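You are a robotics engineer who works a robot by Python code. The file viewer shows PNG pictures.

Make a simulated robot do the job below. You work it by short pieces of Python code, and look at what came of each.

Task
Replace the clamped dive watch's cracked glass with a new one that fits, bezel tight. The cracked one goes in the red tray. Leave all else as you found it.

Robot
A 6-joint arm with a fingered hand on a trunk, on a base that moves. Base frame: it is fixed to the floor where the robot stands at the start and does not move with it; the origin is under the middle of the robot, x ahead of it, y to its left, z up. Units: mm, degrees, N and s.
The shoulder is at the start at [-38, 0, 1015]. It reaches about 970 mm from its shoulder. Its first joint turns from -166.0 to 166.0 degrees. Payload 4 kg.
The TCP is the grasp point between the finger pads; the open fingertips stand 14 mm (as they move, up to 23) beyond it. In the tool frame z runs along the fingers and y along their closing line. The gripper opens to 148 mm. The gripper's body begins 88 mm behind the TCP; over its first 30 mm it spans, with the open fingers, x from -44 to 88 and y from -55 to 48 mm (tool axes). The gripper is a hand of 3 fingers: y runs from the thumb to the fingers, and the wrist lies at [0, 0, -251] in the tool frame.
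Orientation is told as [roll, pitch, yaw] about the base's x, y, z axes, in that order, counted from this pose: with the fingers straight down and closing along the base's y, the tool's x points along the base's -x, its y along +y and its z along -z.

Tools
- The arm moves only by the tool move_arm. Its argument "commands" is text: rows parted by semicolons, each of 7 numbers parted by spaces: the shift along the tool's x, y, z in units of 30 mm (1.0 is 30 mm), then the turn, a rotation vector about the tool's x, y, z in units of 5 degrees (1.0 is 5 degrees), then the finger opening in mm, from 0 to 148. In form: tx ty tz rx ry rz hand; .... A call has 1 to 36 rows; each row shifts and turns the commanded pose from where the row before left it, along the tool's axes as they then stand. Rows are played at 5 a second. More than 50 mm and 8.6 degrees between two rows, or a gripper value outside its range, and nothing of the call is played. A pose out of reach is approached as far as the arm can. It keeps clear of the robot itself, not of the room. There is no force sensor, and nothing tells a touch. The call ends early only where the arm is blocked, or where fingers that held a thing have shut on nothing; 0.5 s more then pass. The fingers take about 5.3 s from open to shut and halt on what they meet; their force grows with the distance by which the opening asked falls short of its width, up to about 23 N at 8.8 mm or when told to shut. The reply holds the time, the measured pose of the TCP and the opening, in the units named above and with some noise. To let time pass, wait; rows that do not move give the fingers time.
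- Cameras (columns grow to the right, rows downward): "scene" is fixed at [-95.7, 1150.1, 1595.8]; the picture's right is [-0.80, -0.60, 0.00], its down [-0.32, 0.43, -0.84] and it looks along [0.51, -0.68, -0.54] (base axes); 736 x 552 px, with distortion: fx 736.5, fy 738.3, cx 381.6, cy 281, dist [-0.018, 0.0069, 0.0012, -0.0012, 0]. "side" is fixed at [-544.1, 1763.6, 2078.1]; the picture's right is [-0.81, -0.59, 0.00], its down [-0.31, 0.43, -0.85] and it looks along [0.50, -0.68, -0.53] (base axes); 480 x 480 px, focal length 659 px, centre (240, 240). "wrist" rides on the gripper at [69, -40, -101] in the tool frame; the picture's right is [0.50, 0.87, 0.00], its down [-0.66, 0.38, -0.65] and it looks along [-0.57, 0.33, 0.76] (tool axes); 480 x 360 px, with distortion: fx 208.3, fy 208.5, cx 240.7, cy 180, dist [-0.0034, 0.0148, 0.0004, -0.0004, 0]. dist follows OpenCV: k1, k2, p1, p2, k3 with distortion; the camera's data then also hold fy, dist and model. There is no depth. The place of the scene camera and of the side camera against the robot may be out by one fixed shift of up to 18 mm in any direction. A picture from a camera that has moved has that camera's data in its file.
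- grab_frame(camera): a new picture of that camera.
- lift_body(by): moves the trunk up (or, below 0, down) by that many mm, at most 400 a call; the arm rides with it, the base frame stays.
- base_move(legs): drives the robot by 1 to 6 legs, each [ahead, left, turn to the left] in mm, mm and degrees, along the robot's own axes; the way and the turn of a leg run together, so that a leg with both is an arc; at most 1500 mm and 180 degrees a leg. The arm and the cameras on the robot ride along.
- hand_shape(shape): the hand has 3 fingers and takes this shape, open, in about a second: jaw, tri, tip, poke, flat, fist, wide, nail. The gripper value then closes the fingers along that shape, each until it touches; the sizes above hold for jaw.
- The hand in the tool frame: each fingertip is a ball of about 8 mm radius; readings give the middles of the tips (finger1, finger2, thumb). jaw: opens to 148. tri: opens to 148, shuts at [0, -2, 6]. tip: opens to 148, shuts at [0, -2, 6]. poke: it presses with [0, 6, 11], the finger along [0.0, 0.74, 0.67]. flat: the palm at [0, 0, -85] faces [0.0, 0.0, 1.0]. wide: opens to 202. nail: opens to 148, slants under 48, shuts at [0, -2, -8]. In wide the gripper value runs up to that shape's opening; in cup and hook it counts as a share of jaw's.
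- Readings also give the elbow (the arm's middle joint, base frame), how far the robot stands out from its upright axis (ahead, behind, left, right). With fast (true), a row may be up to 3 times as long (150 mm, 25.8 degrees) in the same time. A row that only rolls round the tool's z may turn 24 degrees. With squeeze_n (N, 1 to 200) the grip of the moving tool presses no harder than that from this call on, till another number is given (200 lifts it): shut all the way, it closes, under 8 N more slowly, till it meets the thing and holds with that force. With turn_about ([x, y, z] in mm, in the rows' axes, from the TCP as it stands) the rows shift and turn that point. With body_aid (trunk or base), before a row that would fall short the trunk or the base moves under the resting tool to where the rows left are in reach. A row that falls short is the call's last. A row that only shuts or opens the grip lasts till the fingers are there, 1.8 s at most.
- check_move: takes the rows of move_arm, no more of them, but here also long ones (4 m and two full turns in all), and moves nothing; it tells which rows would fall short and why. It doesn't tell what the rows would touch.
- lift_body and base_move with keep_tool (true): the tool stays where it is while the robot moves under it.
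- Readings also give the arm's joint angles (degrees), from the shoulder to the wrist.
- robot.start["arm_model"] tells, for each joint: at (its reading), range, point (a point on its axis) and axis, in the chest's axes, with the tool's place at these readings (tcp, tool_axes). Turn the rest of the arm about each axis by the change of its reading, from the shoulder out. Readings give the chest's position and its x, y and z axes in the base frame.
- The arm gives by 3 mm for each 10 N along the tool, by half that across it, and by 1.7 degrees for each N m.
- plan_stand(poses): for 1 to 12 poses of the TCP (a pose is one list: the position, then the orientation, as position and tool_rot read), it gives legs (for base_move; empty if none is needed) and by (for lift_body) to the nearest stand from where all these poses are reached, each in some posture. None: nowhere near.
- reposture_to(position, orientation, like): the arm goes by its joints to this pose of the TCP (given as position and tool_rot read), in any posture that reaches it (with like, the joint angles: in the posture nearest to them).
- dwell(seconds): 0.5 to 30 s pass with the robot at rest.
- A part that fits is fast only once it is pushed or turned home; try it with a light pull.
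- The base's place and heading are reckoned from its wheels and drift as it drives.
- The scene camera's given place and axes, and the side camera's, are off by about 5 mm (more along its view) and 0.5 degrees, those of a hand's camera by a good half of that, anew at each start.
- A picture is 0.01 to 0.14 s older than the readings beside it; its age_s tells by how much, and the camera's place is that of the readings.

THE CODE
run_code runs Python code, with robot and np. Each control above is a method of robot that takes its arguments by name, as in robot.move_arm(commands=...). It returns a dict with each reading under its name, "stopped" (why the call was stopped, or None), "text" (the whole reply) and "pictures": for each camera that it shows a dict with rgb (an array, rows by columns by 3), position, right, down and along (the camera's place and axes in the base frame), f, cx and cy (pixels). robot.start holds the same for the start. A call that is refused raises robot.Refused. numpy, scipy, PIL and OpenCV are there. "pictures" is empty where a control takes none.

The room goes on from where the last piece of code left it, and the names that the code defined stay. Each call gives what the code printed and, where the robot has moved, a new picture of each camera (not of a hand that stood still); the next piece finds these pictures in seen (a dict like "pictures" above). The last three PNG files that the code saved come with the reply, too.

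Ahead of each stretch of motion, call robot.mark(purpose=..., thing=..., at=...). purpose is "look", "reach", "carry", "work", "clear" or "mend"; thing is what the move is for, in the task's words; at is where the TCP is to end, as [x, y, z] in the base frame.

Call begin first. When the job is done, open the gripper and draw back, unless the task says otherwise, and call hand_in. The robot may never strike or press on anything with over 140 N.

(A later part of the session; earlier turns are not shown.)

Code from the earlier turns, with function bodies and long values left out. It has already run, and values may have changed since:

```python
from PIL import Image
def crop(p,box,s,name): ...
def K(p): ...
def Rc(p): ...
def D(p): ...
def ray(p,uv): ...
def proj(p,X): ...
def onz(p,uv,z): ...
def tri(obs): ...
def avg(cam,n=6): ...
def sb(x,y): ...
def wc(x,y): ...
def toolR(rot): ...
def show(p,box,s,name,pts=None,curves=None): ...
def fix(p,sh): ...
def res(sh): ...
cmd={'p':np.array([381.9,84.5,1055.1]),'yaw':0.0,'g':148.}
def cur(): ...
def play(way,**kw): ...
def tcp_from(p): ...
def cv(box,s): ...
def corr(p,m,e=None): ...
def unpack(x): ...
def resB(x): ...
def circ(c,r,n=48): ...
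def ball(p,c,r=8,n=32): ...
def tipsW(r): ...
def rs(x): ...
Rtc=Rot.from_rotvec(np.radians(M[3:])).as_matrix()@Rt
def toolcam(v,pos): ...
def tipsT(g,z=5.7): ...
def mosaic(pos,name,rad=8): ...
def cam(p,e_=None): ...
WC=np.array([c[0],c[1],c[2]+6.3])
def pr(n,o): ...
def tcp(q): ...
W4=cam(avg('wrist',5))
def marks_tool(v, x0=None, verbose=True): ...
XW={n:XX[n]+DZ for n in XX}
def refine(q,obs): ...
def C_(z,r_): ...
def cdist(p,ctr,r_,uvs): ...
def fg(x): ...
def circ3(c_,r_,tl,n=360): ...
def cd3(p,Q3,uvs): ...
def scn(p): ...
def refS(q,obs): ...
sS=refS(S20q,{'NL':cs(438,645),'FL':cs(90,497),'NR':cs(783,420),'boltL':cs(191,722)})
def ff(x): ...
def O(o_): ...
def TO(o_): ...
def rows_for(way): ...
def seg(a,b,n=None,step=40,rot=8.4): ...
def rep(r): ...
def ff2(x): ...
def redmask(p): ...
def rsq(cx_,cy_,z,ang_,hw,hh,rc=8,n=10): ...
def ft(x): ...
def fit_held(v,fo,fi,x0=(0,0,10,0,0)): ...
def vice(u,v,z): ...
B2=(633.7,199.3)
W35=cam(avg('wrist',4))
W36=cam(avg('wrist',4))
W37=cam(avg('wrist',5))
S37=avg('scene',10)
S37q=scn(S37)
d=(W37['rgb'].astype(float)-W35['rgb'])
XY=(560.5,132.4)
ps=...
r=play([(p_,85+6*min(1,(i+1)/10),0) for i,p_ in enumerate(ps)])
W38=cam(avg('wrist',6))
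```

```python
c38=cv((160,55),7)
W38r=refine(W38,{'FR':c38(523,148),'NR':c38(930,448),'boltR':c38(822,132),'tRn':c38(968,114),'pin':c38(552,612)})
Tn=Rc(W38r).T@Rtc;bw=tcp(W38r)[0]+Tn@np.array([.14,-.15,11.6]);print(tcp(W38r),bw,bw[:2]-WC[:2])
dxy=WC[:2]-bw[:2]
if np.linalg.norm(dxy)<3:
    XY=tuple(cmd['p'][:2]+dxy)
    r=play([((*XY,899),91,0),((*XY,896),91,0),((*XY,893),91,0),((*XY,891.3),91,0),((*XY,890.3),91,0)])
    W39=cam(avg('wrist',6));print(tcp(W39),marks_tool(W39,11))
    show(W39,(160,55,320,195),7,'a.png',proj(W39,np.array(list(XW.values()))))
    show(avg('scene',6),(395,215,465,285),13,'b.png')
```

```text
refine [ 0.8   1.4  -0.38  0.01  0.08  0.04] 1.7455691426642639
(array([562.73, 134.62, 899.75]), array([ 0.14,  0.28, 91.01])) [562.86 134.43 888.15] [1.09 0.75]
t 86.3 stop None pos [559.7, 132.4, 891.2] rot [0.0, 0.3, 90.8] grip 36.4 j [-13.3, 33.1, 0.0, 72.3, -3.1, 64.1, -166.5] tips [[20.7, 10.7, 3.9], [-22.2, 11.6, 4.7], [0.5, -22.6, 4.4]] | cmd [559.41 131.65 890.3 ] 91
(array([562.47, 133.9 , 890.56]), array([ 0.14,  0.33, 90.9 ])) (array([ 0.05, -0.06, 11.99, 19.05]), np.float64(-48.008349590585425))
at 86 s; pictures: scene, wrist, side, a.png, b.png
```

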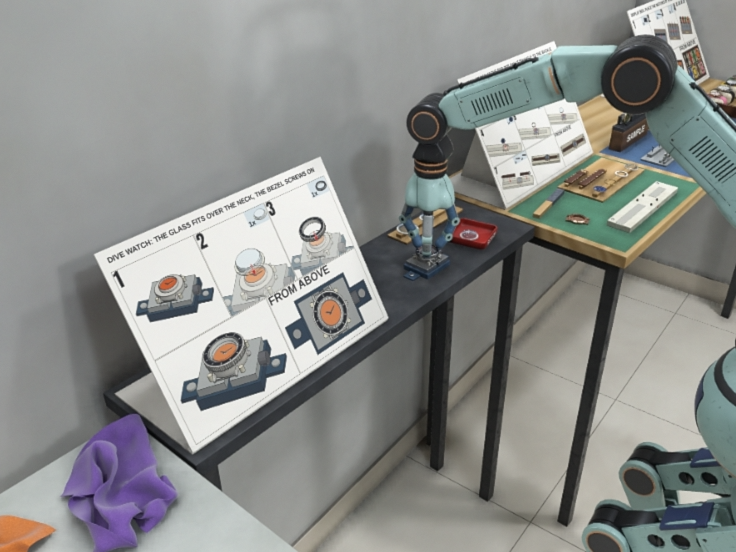

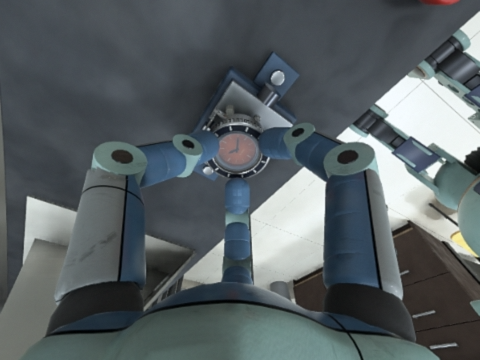

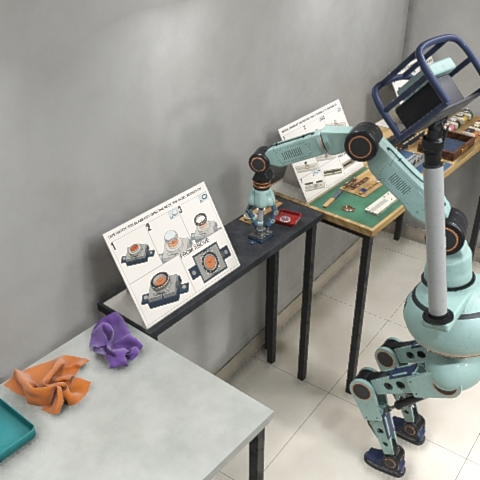

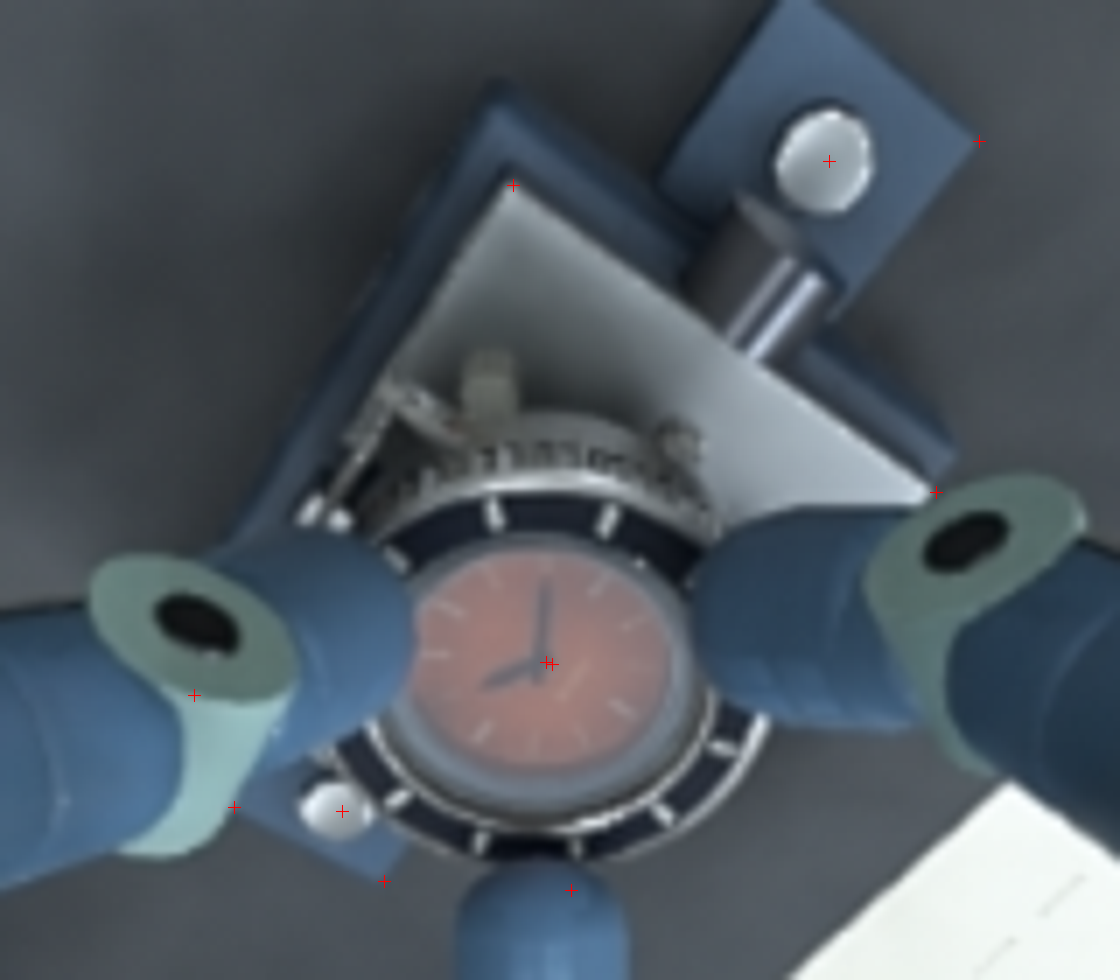

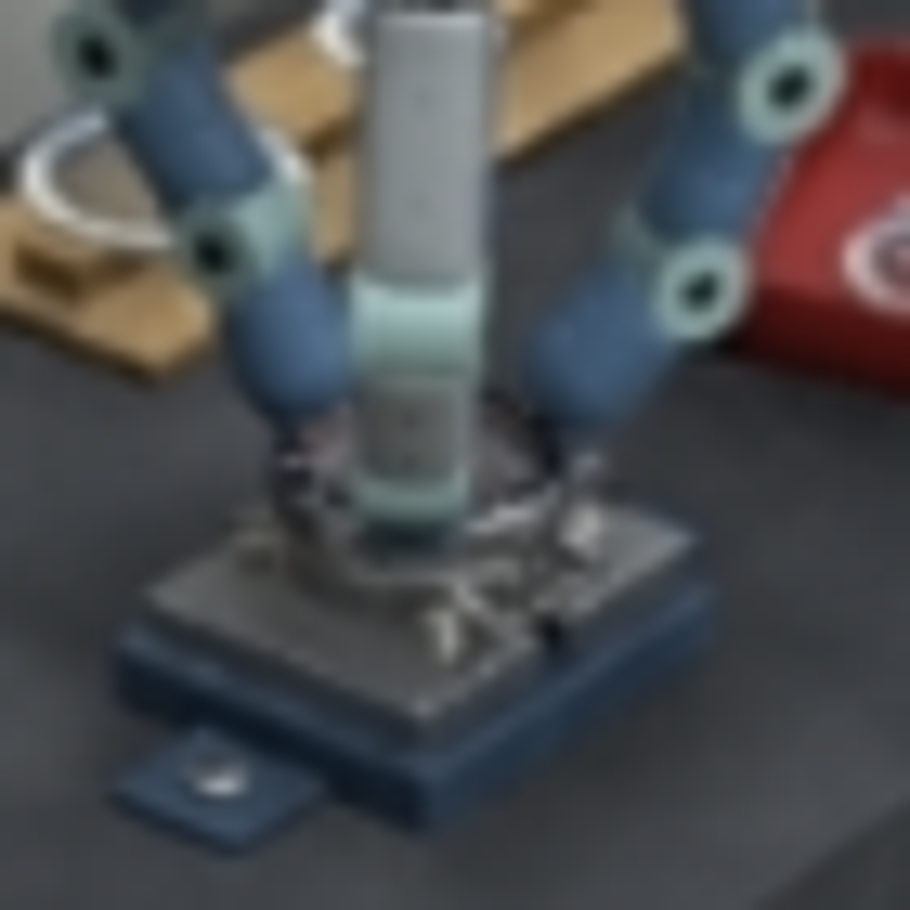

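```python
W39r=refine(W39,{'FR':c38(511,180),'NR':c38(938,494),'boltR':c38(825,162),'tRn':c38(976,143),'pin':c38(539,666),'boltL':c38(336,812),'tLn':c38(376,882)})
Tn=Rc(W39r).T@Rtc;bw=tcp(W39r)[0]+Tn@np.array([.1,-.1,11.7]);print(tcp(W39r),bw,bw[:2]-WC[:2])
robot.mark(purpose='work',thing='bezel',at=[561,133,889])
XY=(559.7,131.9)
w=[((*XY,889.5),91,0)];w+=seg(w[-1],((*XY,888.8),-14,0),12)
r=play(w)
W40=cam(avg('wrist',6));print(tcp(W40),marks_tool(W40,11))
show(W40,(160,55,320,195),7,'a.png',proj(W40,np.array(list(XW.values()))))
```

```text
refine [-0.41  0.22 -0.77 -0.02 -0.13  0.13] 1.9243174224451802
(array([561.84, 133.95, 889.76]), array([ 0.14,  0.36, 91.08])) [561.91 133.78 878.07] [0.14 0.1 ]
t 89.2 stop None pos [559.8, 132.8, 890.9] rot [0.1, -0.2, -14.2] grip 36.4 j [-13.2, 32.9, 0.0, 72.7, -2.8, 63.6, -61.6] tips [[21.9, 11.5, 3.6], [-20.9, 12.7, 4.3], [-0.8, -20.5, 4.1]] | cmd [559.7 131.9 888.8] [-14.   0.   0.]
(array([560.6 , 134.36, 891.26]), array([  0.17,  -0.16, -14.16])) (array([ 0.04,  0.47, 12.01, 17.37]), np.float64(-51.2194006994649))
at 89 s; pictures: scene, wrist, side, a.png
```

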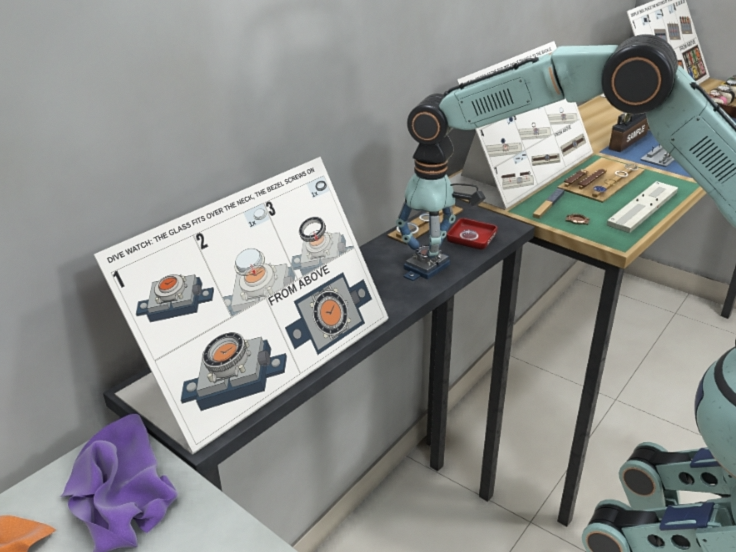

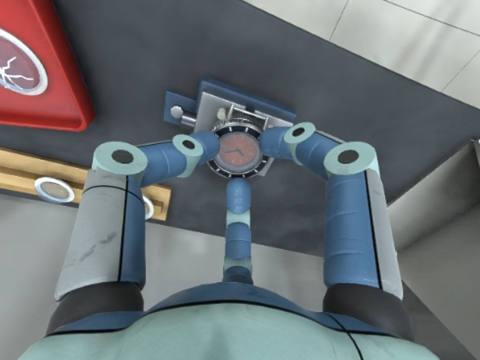

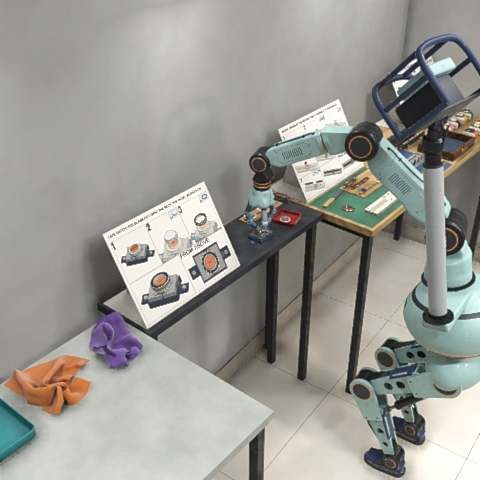

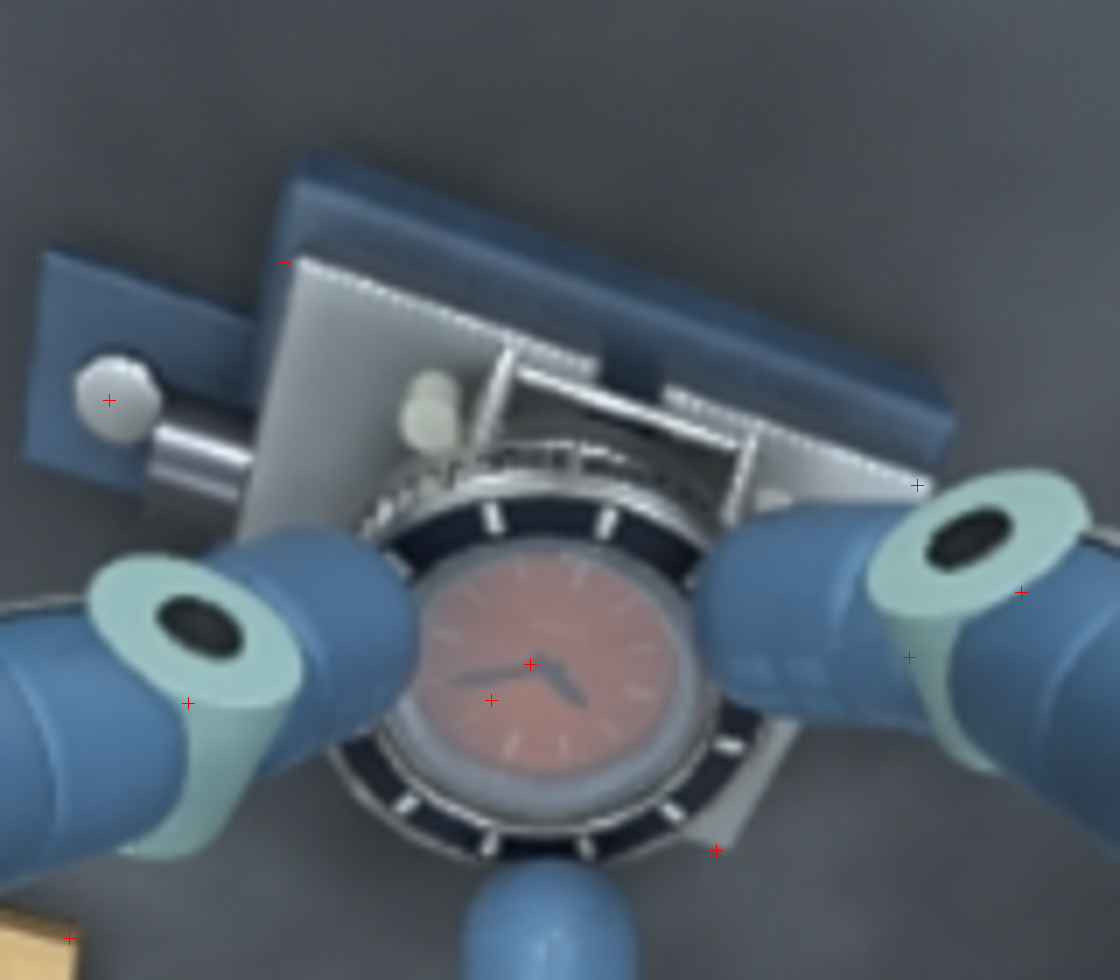

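```python
w=seg(cur(),((*XY,888.3),-243,0),19)
r=play(w)
W41=cam(avg('wrist',5));print(tcp(W41),marks_tool(W41,11))
r=play([((*XY,890.5),-243,0),((*XY,892),-243,0)])
W42=cam(avg('wrist',5));print(tcp(W42),marks_tool(W42,11))
show(W41,(160,55,320,195),7,'a.png',proj(W41,np.array(list(XW.values()))))
show(W42,(160,55,320,195),7,'b.png',proj(W42,np.array(list(XW.values()))))
```

```text
t 93.3 stop None pos [561.0, 132.0, 889.6] rot [0.1, -0.1, 116.7] grip 36.8 j [-13.1, 33.1, 0.0, 72.4, -2.6, 63.9, 167.4] tips [[21.1, 10.6, 4.7], [-21.4, 12.9, 4.8], [-0.6, -21.8, 4.3]] | cmd [559.7 131.9 888.3] [-243.    0.    0.]
(array([562.18, 133.34, 891.18]), array([  0.13,  -0.19, 116.75])) (array([-0.06, -0.04, 12.25, 17.19]), np.float64(-35.89329929027599))
t 93.8 stop None pos [560.9, 131.8, 889.9] rot [0.1, -0.1, 116.9] grip 36.7 j [-13.1, 33.0, 0.0, 72.4, -2.7, 64.0, 167.2] tips [[21.1, 10.6, 4.7], [-21.4, 12.9, 4.8], [-0.5, -22.5, 5.0]] | cmd [559.7 131.9 892. ] -243
(array([562.41, 133.85, 891.1 ]), array([  0.14,  -0.12, 116.9 ])) (array([-0.19, -0.24, 12.65, 17.46]), np.float64(-36.82776756972719))
at 94 s; pictures: scene, wrist, side, a.png, b.png
```

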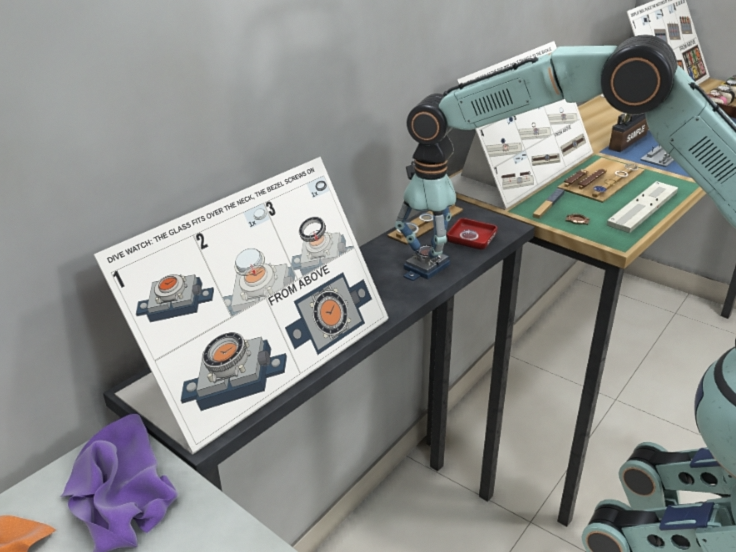

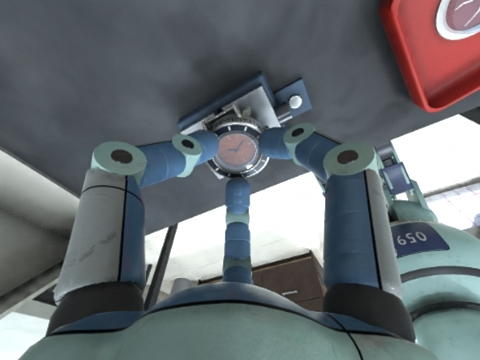

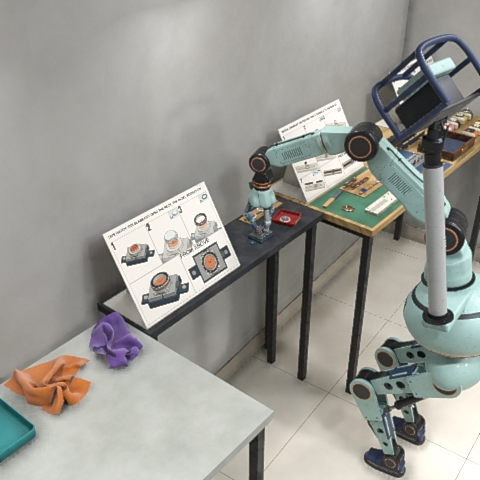

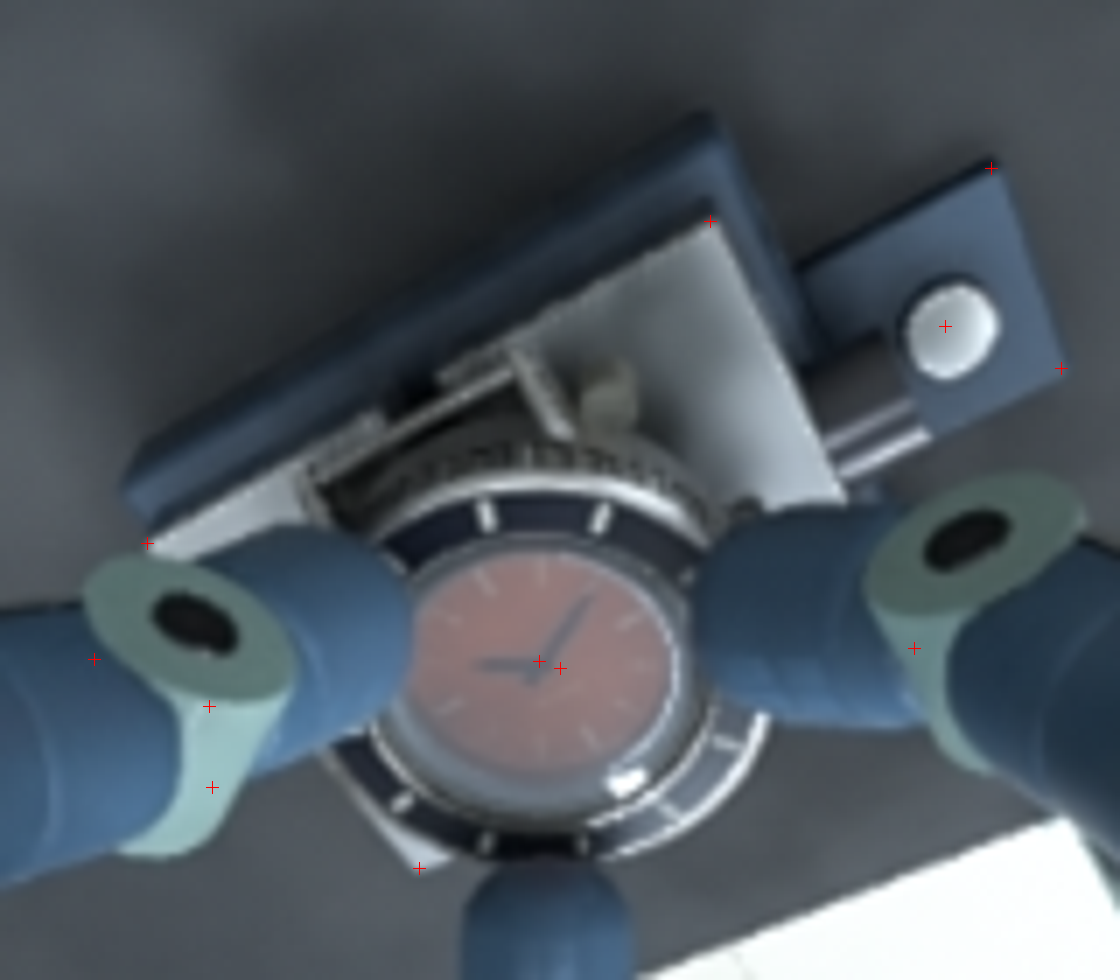

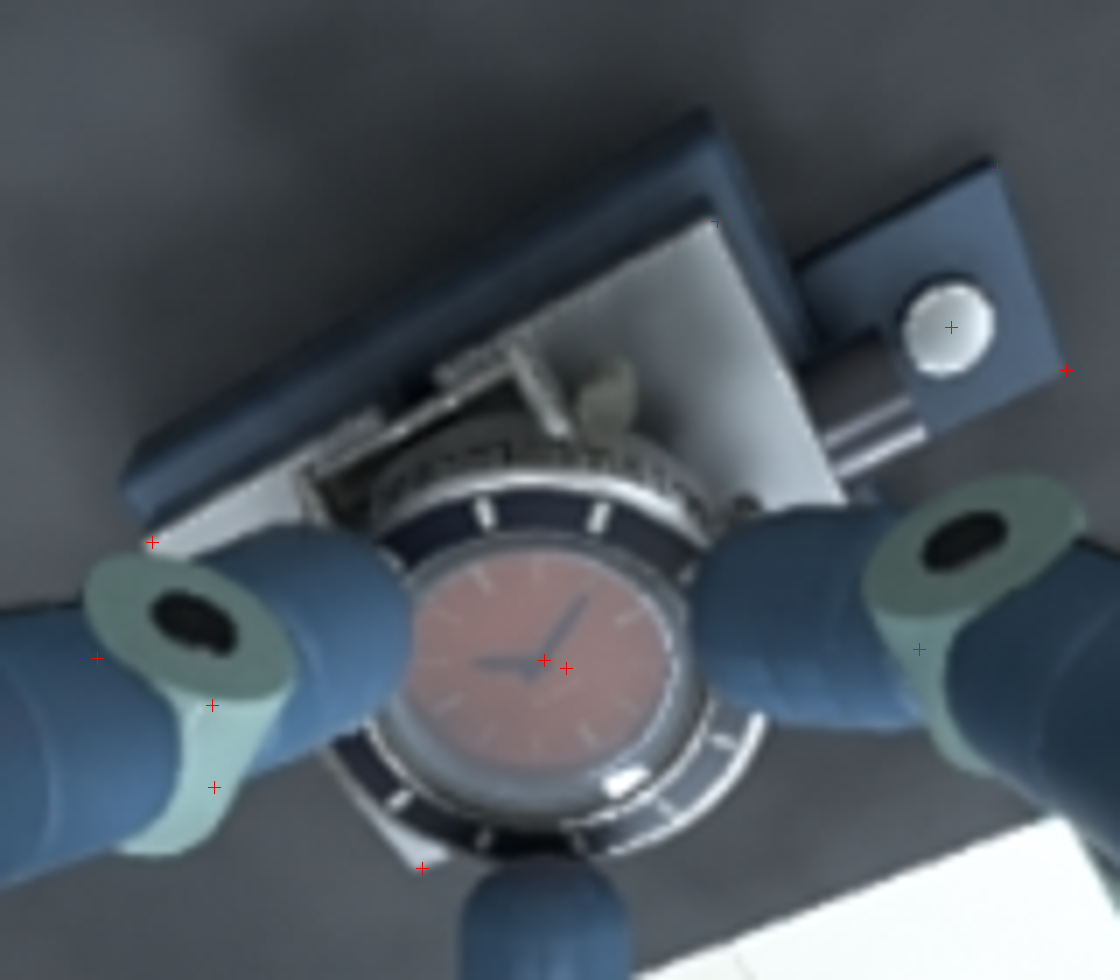

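```python
w=[((*XY,890),-243,0),((*XY,890),-243,57)]
w+=seg(w[-1],((*XY,882.2),-227,57),2)
w+=seg(w[-1],((*XY,882.2),91,57),rot=23.5)
r=play(w)
W43=cam(avg('wrist',5));mt=marks_tool(W43);print(tcp(W43),mt)
print('offset world',TO(91)@np.r_[mt[0][:2],0])
show(W43,(160,55,320,195),7,'a.png',proj(W43,np.array(list(XW.values()))))
```

```text
t 98.4 stop None pos [560.5, 133.0, 881.9] rot [0.1, 0.2, 90.9] grip 57.8 j [-13.2, 33.6, 0.0, 72.7, -2.8, 63.2, -166.6] tips [[30.8, 18.4, 4.7], [-31.5, 17.4, 5.9], [-1.0, -37.3, 6.3]] | cmd [559.7 131.9 882.2] [91.  0.  0.]
(array([561.22, 132.87, 884.09]), array([ 0.28,  0.13, 90.89])) (array([ 0.39,  0.4 ,  4.9 , 21.22]), np.float64(-95.29303055455229))
offset world [-0.4  -0.39  0.  ]
at 98 s; pictures: scene, wrist, side, a.png
```

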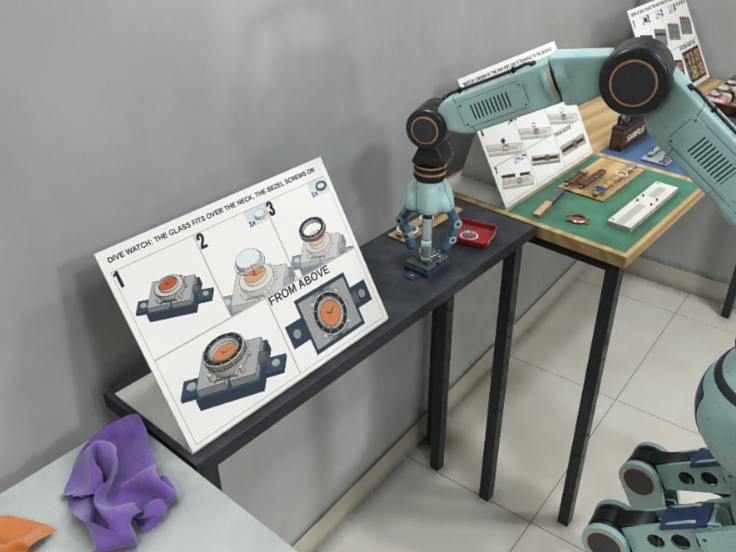

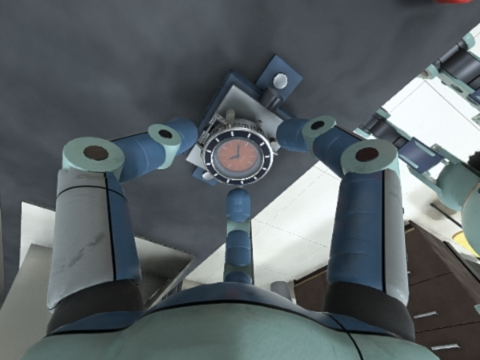

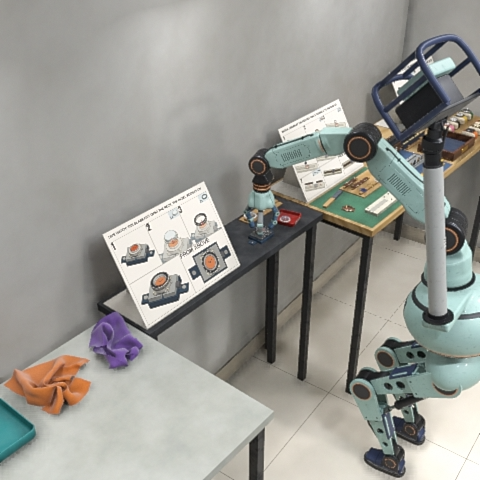

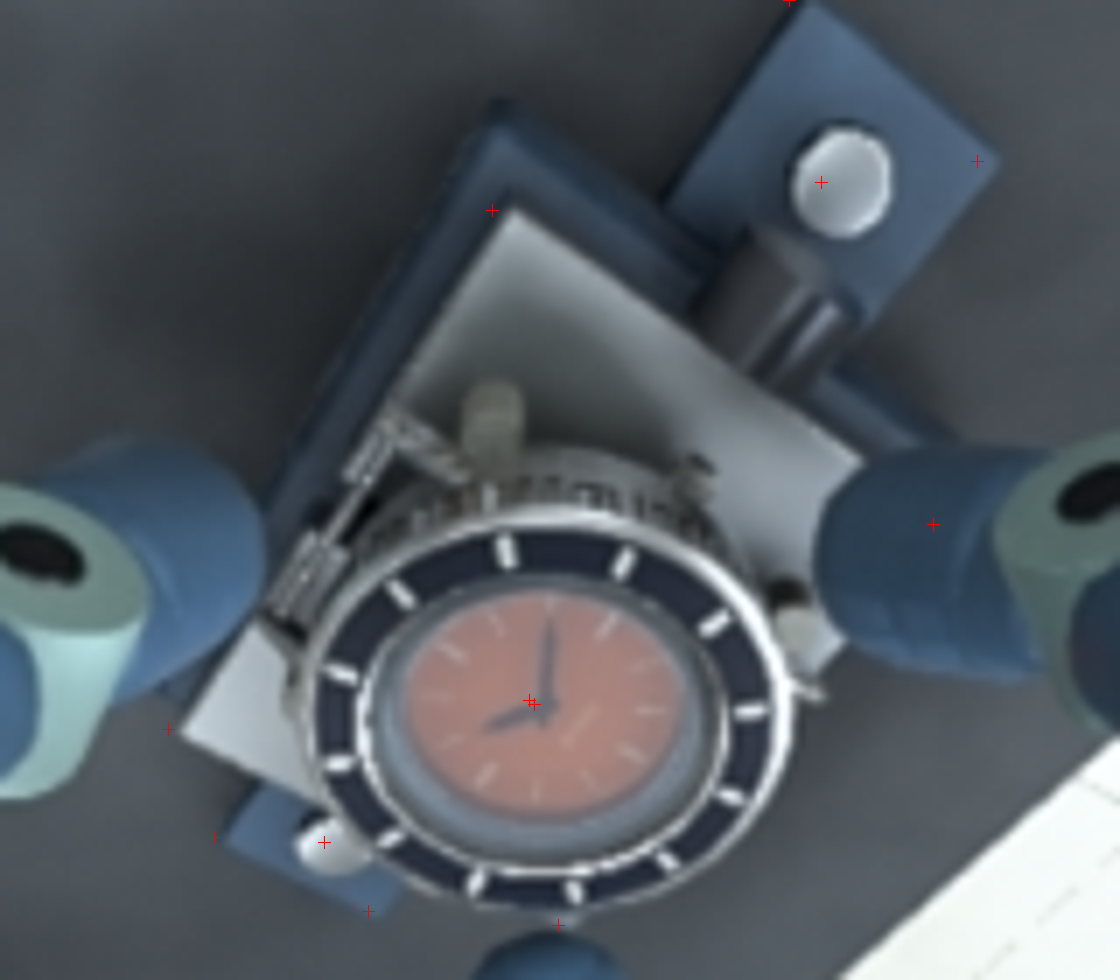

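```python
W43r=refine(W43,{'FR':c38(512,208),'FL':c38(180,736),'boltR':c38(841,182),'tRn':c38(1002,161),'pin':c38(546,707),'tLf':c38(224,843)})
print('bezel top',tcp(W43r)[0][2]-mt[0][2])
XY=(559.6,131.7)
w=[((*XY,881.1),91,52),((*XY,881.1),91,0),((*XY,881.1),91,0)]
w+=seg(w[-1],((*XY,880.4),-134,0),18)
r=play(w,squeeze_n=14)
W44=cam(avg('wrist',5));mt=marks_tool(W44);print(tcp(W44),mt)
show(W44,(160,55,320,195),7,'a.png',proj(W44,np.array(list(XW.values()))))
```

```text
refine [ 0.98  1.24 -1.61 -0.03  0.06  0.03] 2.0149059060810273
bezel top 877.5386680132297
t 103.9 stop None pos [560.8, 131.6, 879.9] rot [0.1, 0.0, -134.3] grip 42.2 j [-13.1, 33.6, 0.0, 73.0, -2.9, 62.7, 58.5] tips [[22.8, 14.3, 5.3], [-23.0, 14.1, 5.5], [-0.5, -28.4, 5.1]] | cmd [559.6 131.7 880.4] [-134.    0.    0.]
(array([561.31, 134.28, 881.36]), array([   0.08,   -0.04, -134.29])) (array([ 0.63, -0.36,  3.58, 19.97]), np.float64(-64.06375199751562))
at 104 s; pictures: scene, wrist, side, a.png
```

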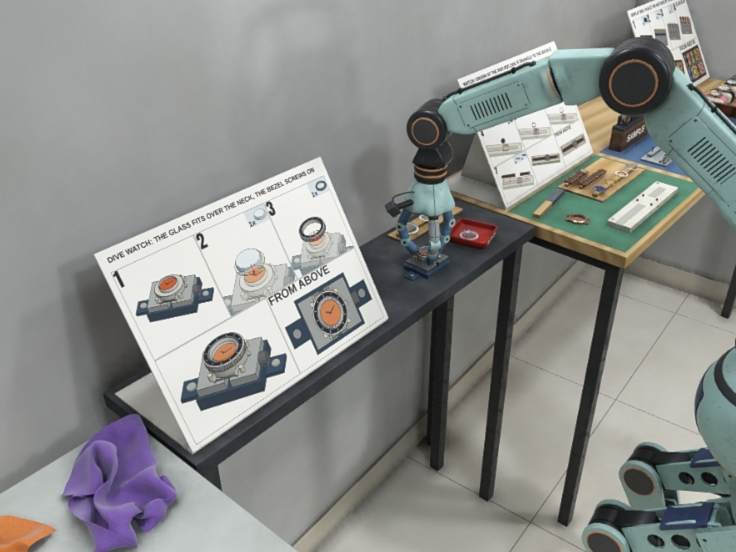

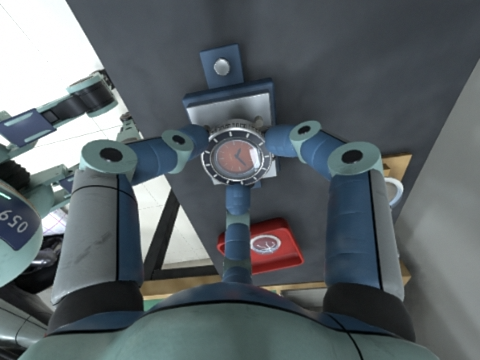

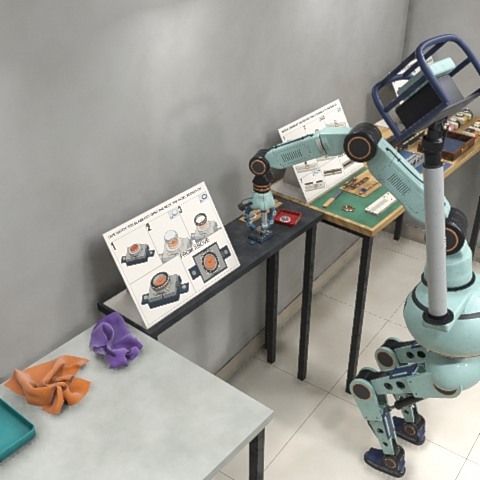

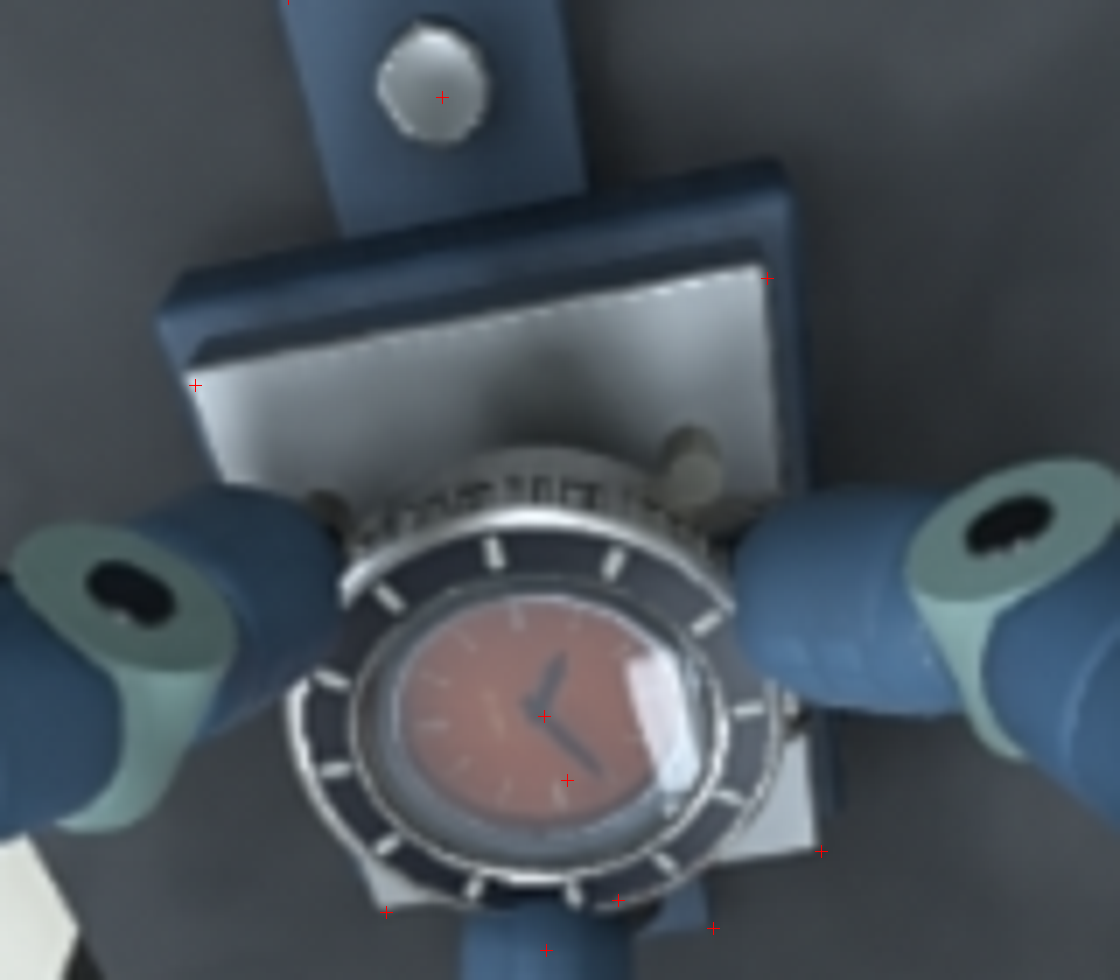

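```python
def wphase(v,mt): return (180-mt[0][3]+tcp(v)[1][2])%30
print('original world phase',wphase(W4,marks_tool(W4,3)),'now',wphase(W44,mt))
prev=mt[0][3]
for y,z in ((-179,880.2),(-200,880.1),(-221,880.0),(-243,880.0)):
    r=play(seg(cur(),((*XY,z),y,0),rot=9))
    Wk=cam(avg('wrist',3));mt=marks_tool(Wk,3.5);lag=(prev-mt[0][3]+4)%30-4;prev=mt[0][3]
    print(y,mt,'lag',lag,'world phase',wphase(Wk,mt))
    if lag>3 or r['stopped']: break
show(Wk,(160,55,320,195),7,'a.png',proj(Wk,np.array(list(XW.values()))))
```

```text
original world phase 26.196350996495084 now 25.7456904141427
t 105.2 stop None pos [560.3, 131.6, 880.0] rot [-0.1, 0.0, -179.2] grip 42.1 j [-13.1, 33.6, 0.0, 73.0, -2.8, 62.8, 103.3] tips [[22.8, 14.3, 5.3], [-23.0, 14.1, 5.5], [-0.5, -28.4, 5.1]] | cmd [559.6 131.7 880.2] [-179.    0.    0.]
-179 (array([ 0.39, -0.32,  3.78, 20.26]), np.float64(-59.1337826827063)) lag -0.29943755049292164 world phase 10.580448451890561
t 106.1 stop None pos [559.9, 131.0, 880.7] rot [-0.1, 0.0, 159.8] grip 42.3 j [-13.1, 33.6, 0.0, 73.0, -2.7, 62.7, 124.4] tips [[23.9, 13.4, 4.6], [-23.9, 12.9, 4.9], [-0.1, -28.3, 5.6]] | cmd [559.6 131.7 880.1] [-200.    0.    0.]
-200 (array([ 0.37, -0.55,  3.43, 20.08]), np.float64(-67.95332028474479)) lag 0.1836251594719407 world phase 19.620141357922023
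t 106.9 stop None pos [559.6, 131.2, 880.7] rot [0.0, 0.0, 139.0] grip 42.7 j [-13.2, 33.5, 0.0, 73.3, -2.9, 62.5, 145.3] tips [[23.9, 13.4, 4.6], [-23.9, 12.9, 4.9], [-0.1, -28.3, 5.6]] | cmd [559.6 131.7 880. ] [-221.    0.    0.]
-221 (array([ 0.51, -0.61,  3.12, 20.05]), np.float64(-67.40816008020131)) lag 0.03266206514113179 world phase 28.978429407634792
t 107.9 stop None pos [559.4, 131.3, 880.7] rot [-0.1, -0.3, 116.8] grip 42.7 j [-13.0, 33.5, 0.0, 73.2, -2.5, 62.6, 167.2] tips [[23.9, 13.4, 4.6], [-23.9, 12.9, 4.9], [-0.1, -28.3, 5.6]] | cmd [559.6 131.7 880. ] [-243.    0.    0.]
-243 (array([-0.01, -0.54,  3.62, 20.25]), np.float64(-74.08938611891261)) lag -0.19712289356093038 world phase 6.594426737145454
at 108 s; pictures: scene, wrist, side, a.png
```

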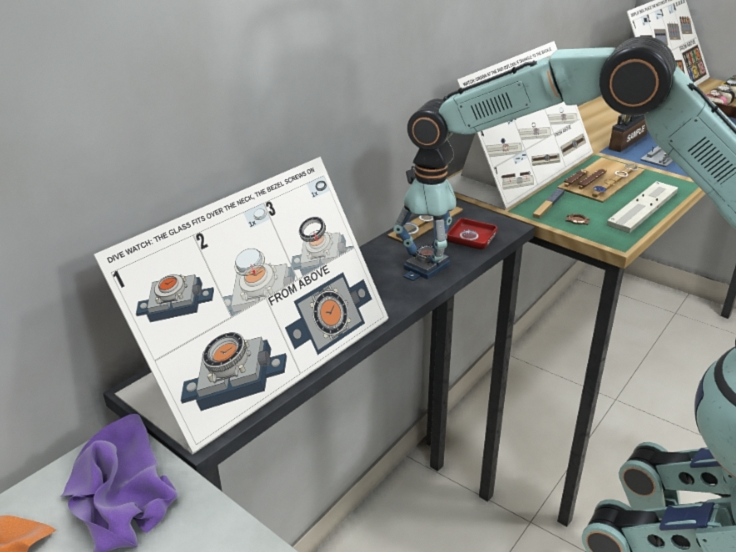

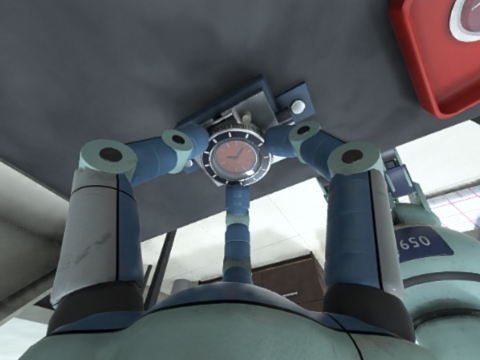

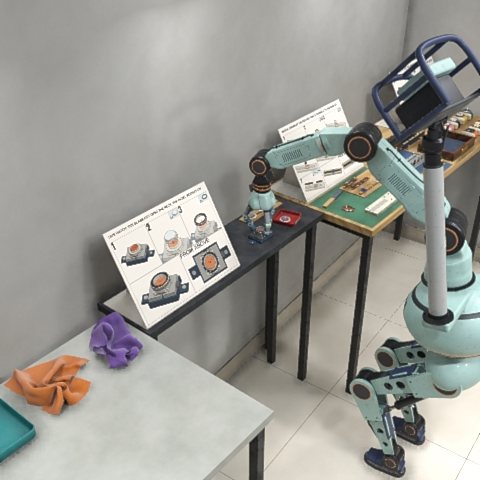

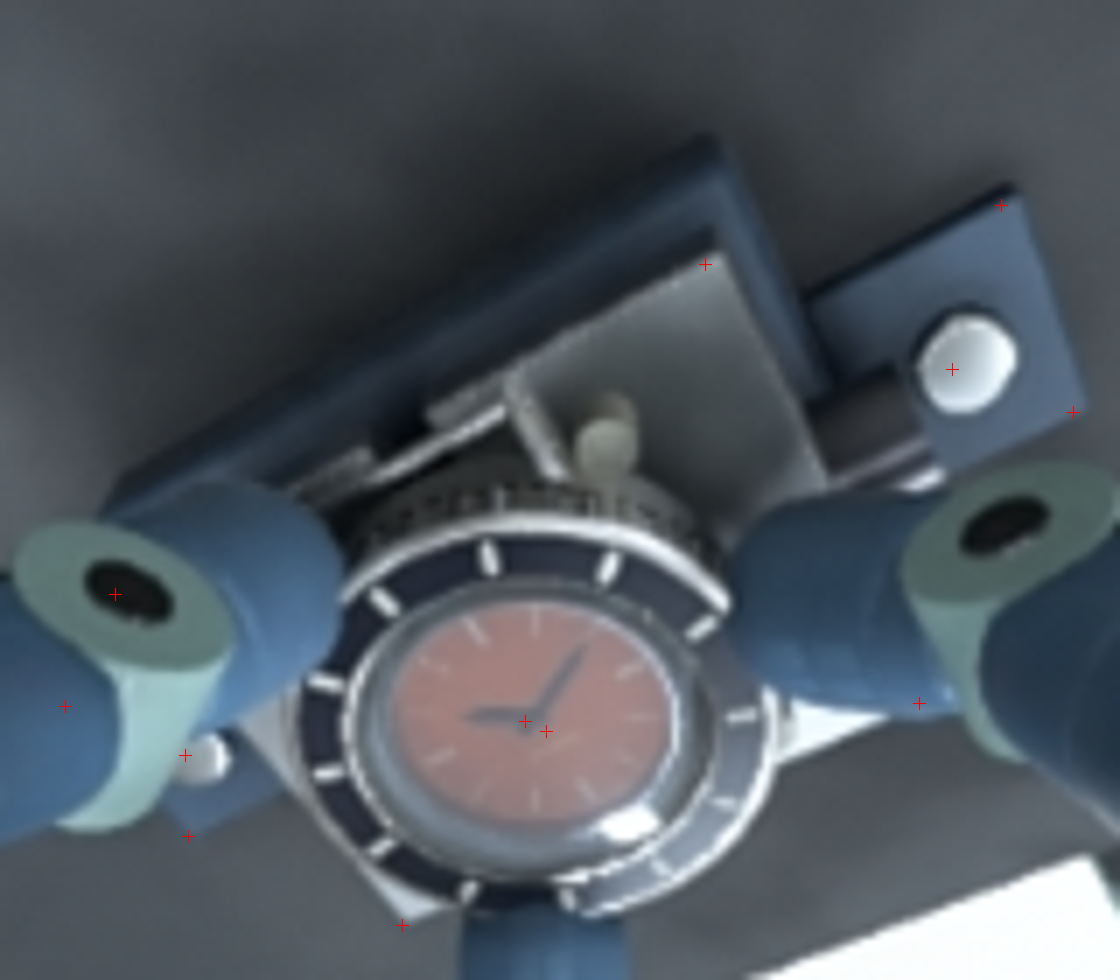

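```python
w=[((*XY,880.0),-243,56)]
w+=seg(w[-1],((*XY,880.0),-45,56),rot=23.5)
XY=(559.8,131.9)
w+=[((*XY,880.0),-45,56),((*XY,880.0),-45,0),((*XY,880.0),-45,0)]
r=play(w,squeeze_n=200)
Wk=cam(avg('wrist',3));mt=marks_tool(Wk,3.5);prev=mt[0][3];print(mt,wphase(Wk,mt))
for y in (-65,-85,-105,-125,-145,-165):
    r=play(seg(cur(),((*XY,880.0),y,0),rot=7))
    Wk=cam(avg('wrist',3));mt=marks_tool(Wk,3.5);lag=(prev-mt[0][3]+5)%30-5;prev=mt[0][3]
    print(y,mt,'lag',lag,'world phase',wphase(Wk,mt))
    if lag>3 or r['stopped']: break
show(Wk,(160,55,320,195),7,'a.png',proj(Wk,np.array(list(XW.values()))))
```

```text
t 113.3 stop None pos [560.2, 130.5, 880.5] rot [-0.1, 0.0, -45.3] grip 40.5 j [-13.1, 33.5, 0.0, 73.2, -2.9, 62.6, -30.6] tips [[24.5, 14.8, 5.9], [-23.0, 14.9, 5.3], [0.6, -26.0, 5.0]] | cmd [559.8 131.9 880. ] -45
(array([1.35, 1.69, 3.3 , 9.45]), np.float64(-87.11745850996809)) 5.428606522824964
t 114.3 stop None pos [560.3, 130.5, 880.6] rot [-0.1, -0.2, -64.9] grip 40.6 j [-13.2, 33.6, 0.0, 73.1, -3.1, 62.7, -10.8] tips [[24.6, 13.8, 6.0], [-20.9, 13.9, 5.4], [0.1, -27.1, 5.2]] | cmd [559.8 131.9 880. ] [-65.   0.   0.]
-65 (array([1.7 , 1.14, 3.5 , 7.56]), np.float64(-89.47774241113001)) lag 1.888503445721037 world phase 17.54826272209236
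t 115.2 stop None pos [559.8, 130.8, 880.7] rot [0.2, -0.2, -85.0] grip 40.6 j [-13.2, 33.4, 0.0, 73.4, -3.1, 62.3, 9.4] tips [[24.6, 13.8, 6.0], [-22.7, 12.9, 4.8], [0.1, -27.1, 5.2]] | cmd [559.8 131.9 880. ] [-85.   0.   0.]
-85 (array([1.51, 1.06, 3.69, 8.75]), np.float64(-80.41937023692749)) lag -1.1916980470043725 world phase 26.207801964807445
t 116.2 stop None pos [559.6, 131.3, 880.7] rot [-0.3, 0.0, -104.8] grip 40.6 j [-13.1, 33.7, 0.0, 72.9, -2.7, 63.0, 29.0] tips [[27.1, 10.5, 6.1], [-21.3, 15.2, 5.1], [0.1, -27.1, 5.2]] | cmd [559.8 131.9 880. ] [-105.    0.    0.]
-105 (array([1.28, 1.  , 3.51, 1.22]), np.float64(-69.30482652914503)) lag 7.530277971659666 world phase 13.932168506077872
at 116 s; pictures: scene, wrist, side, a.png
```

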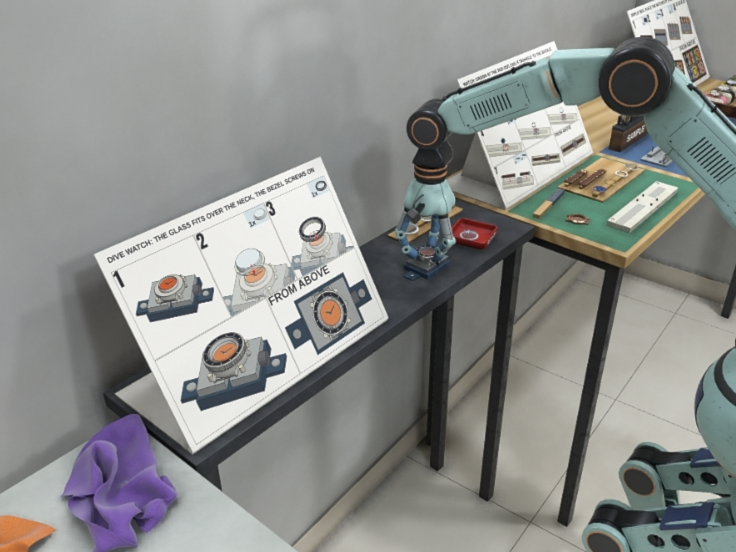

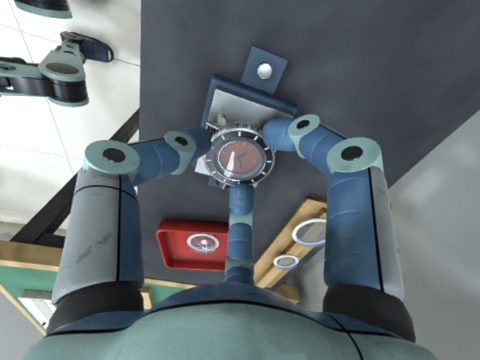

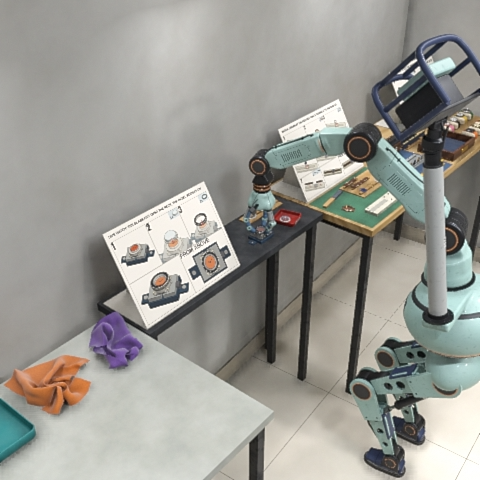

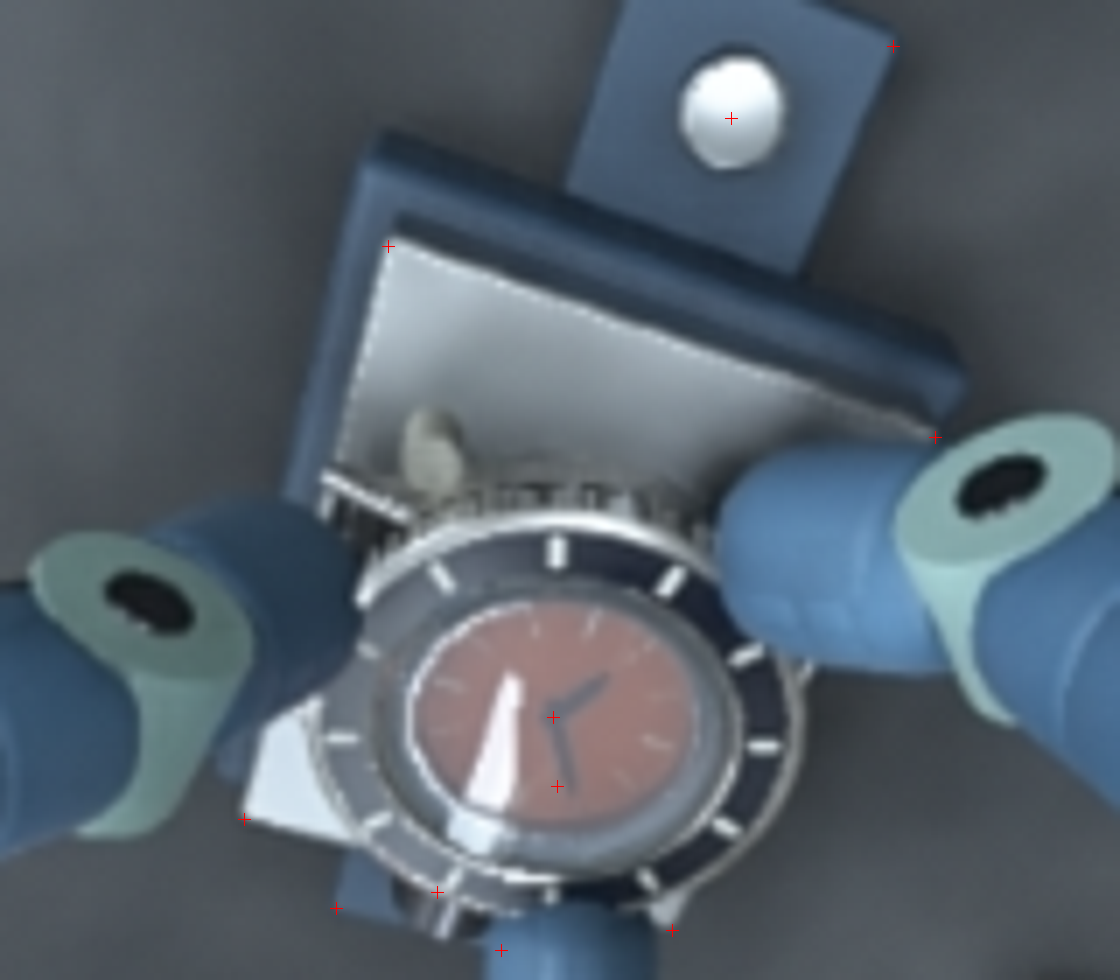

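```python
r=play(seg(cur(),((*XY,880.0),-119,0),3))
Wk=cam(avg('wrist',4));mt=marks_tool(Wk,3.5);lag=(prev-mt[0][3]+5)%30-5;prev=mt[0][3]
print(mt,'lag',lag,'world phase',wphase(Wk,mt))
show(Wk,(160,55,320,195),7,'a.png',proj(Wk,np.array(list(XW.values()))))
```

```text
t 117.3 stop None pos [561.3, 134.7, 881.5] rot [0.3, 0.0, -118.8] grip 40.1 j [-13.4, 33.5, 0.0, 73.2, -2.9, 62.5, 43.4] tips [[22.5, 10.9, 4.6], [-27.7, 13.6, 5.8], [-0.6, -26.1, 4.6]] | cmd [559.8 131.9 880. ] [-119.    0.    0.]
(array([-1.96,  1.69,  4.35, 10.05]), np.float64(-64.36514600326176)) lag 21.176249127847342 world phase 20.996762670932327
at 117 s; pictures: scene, wrist, side, a.png
```

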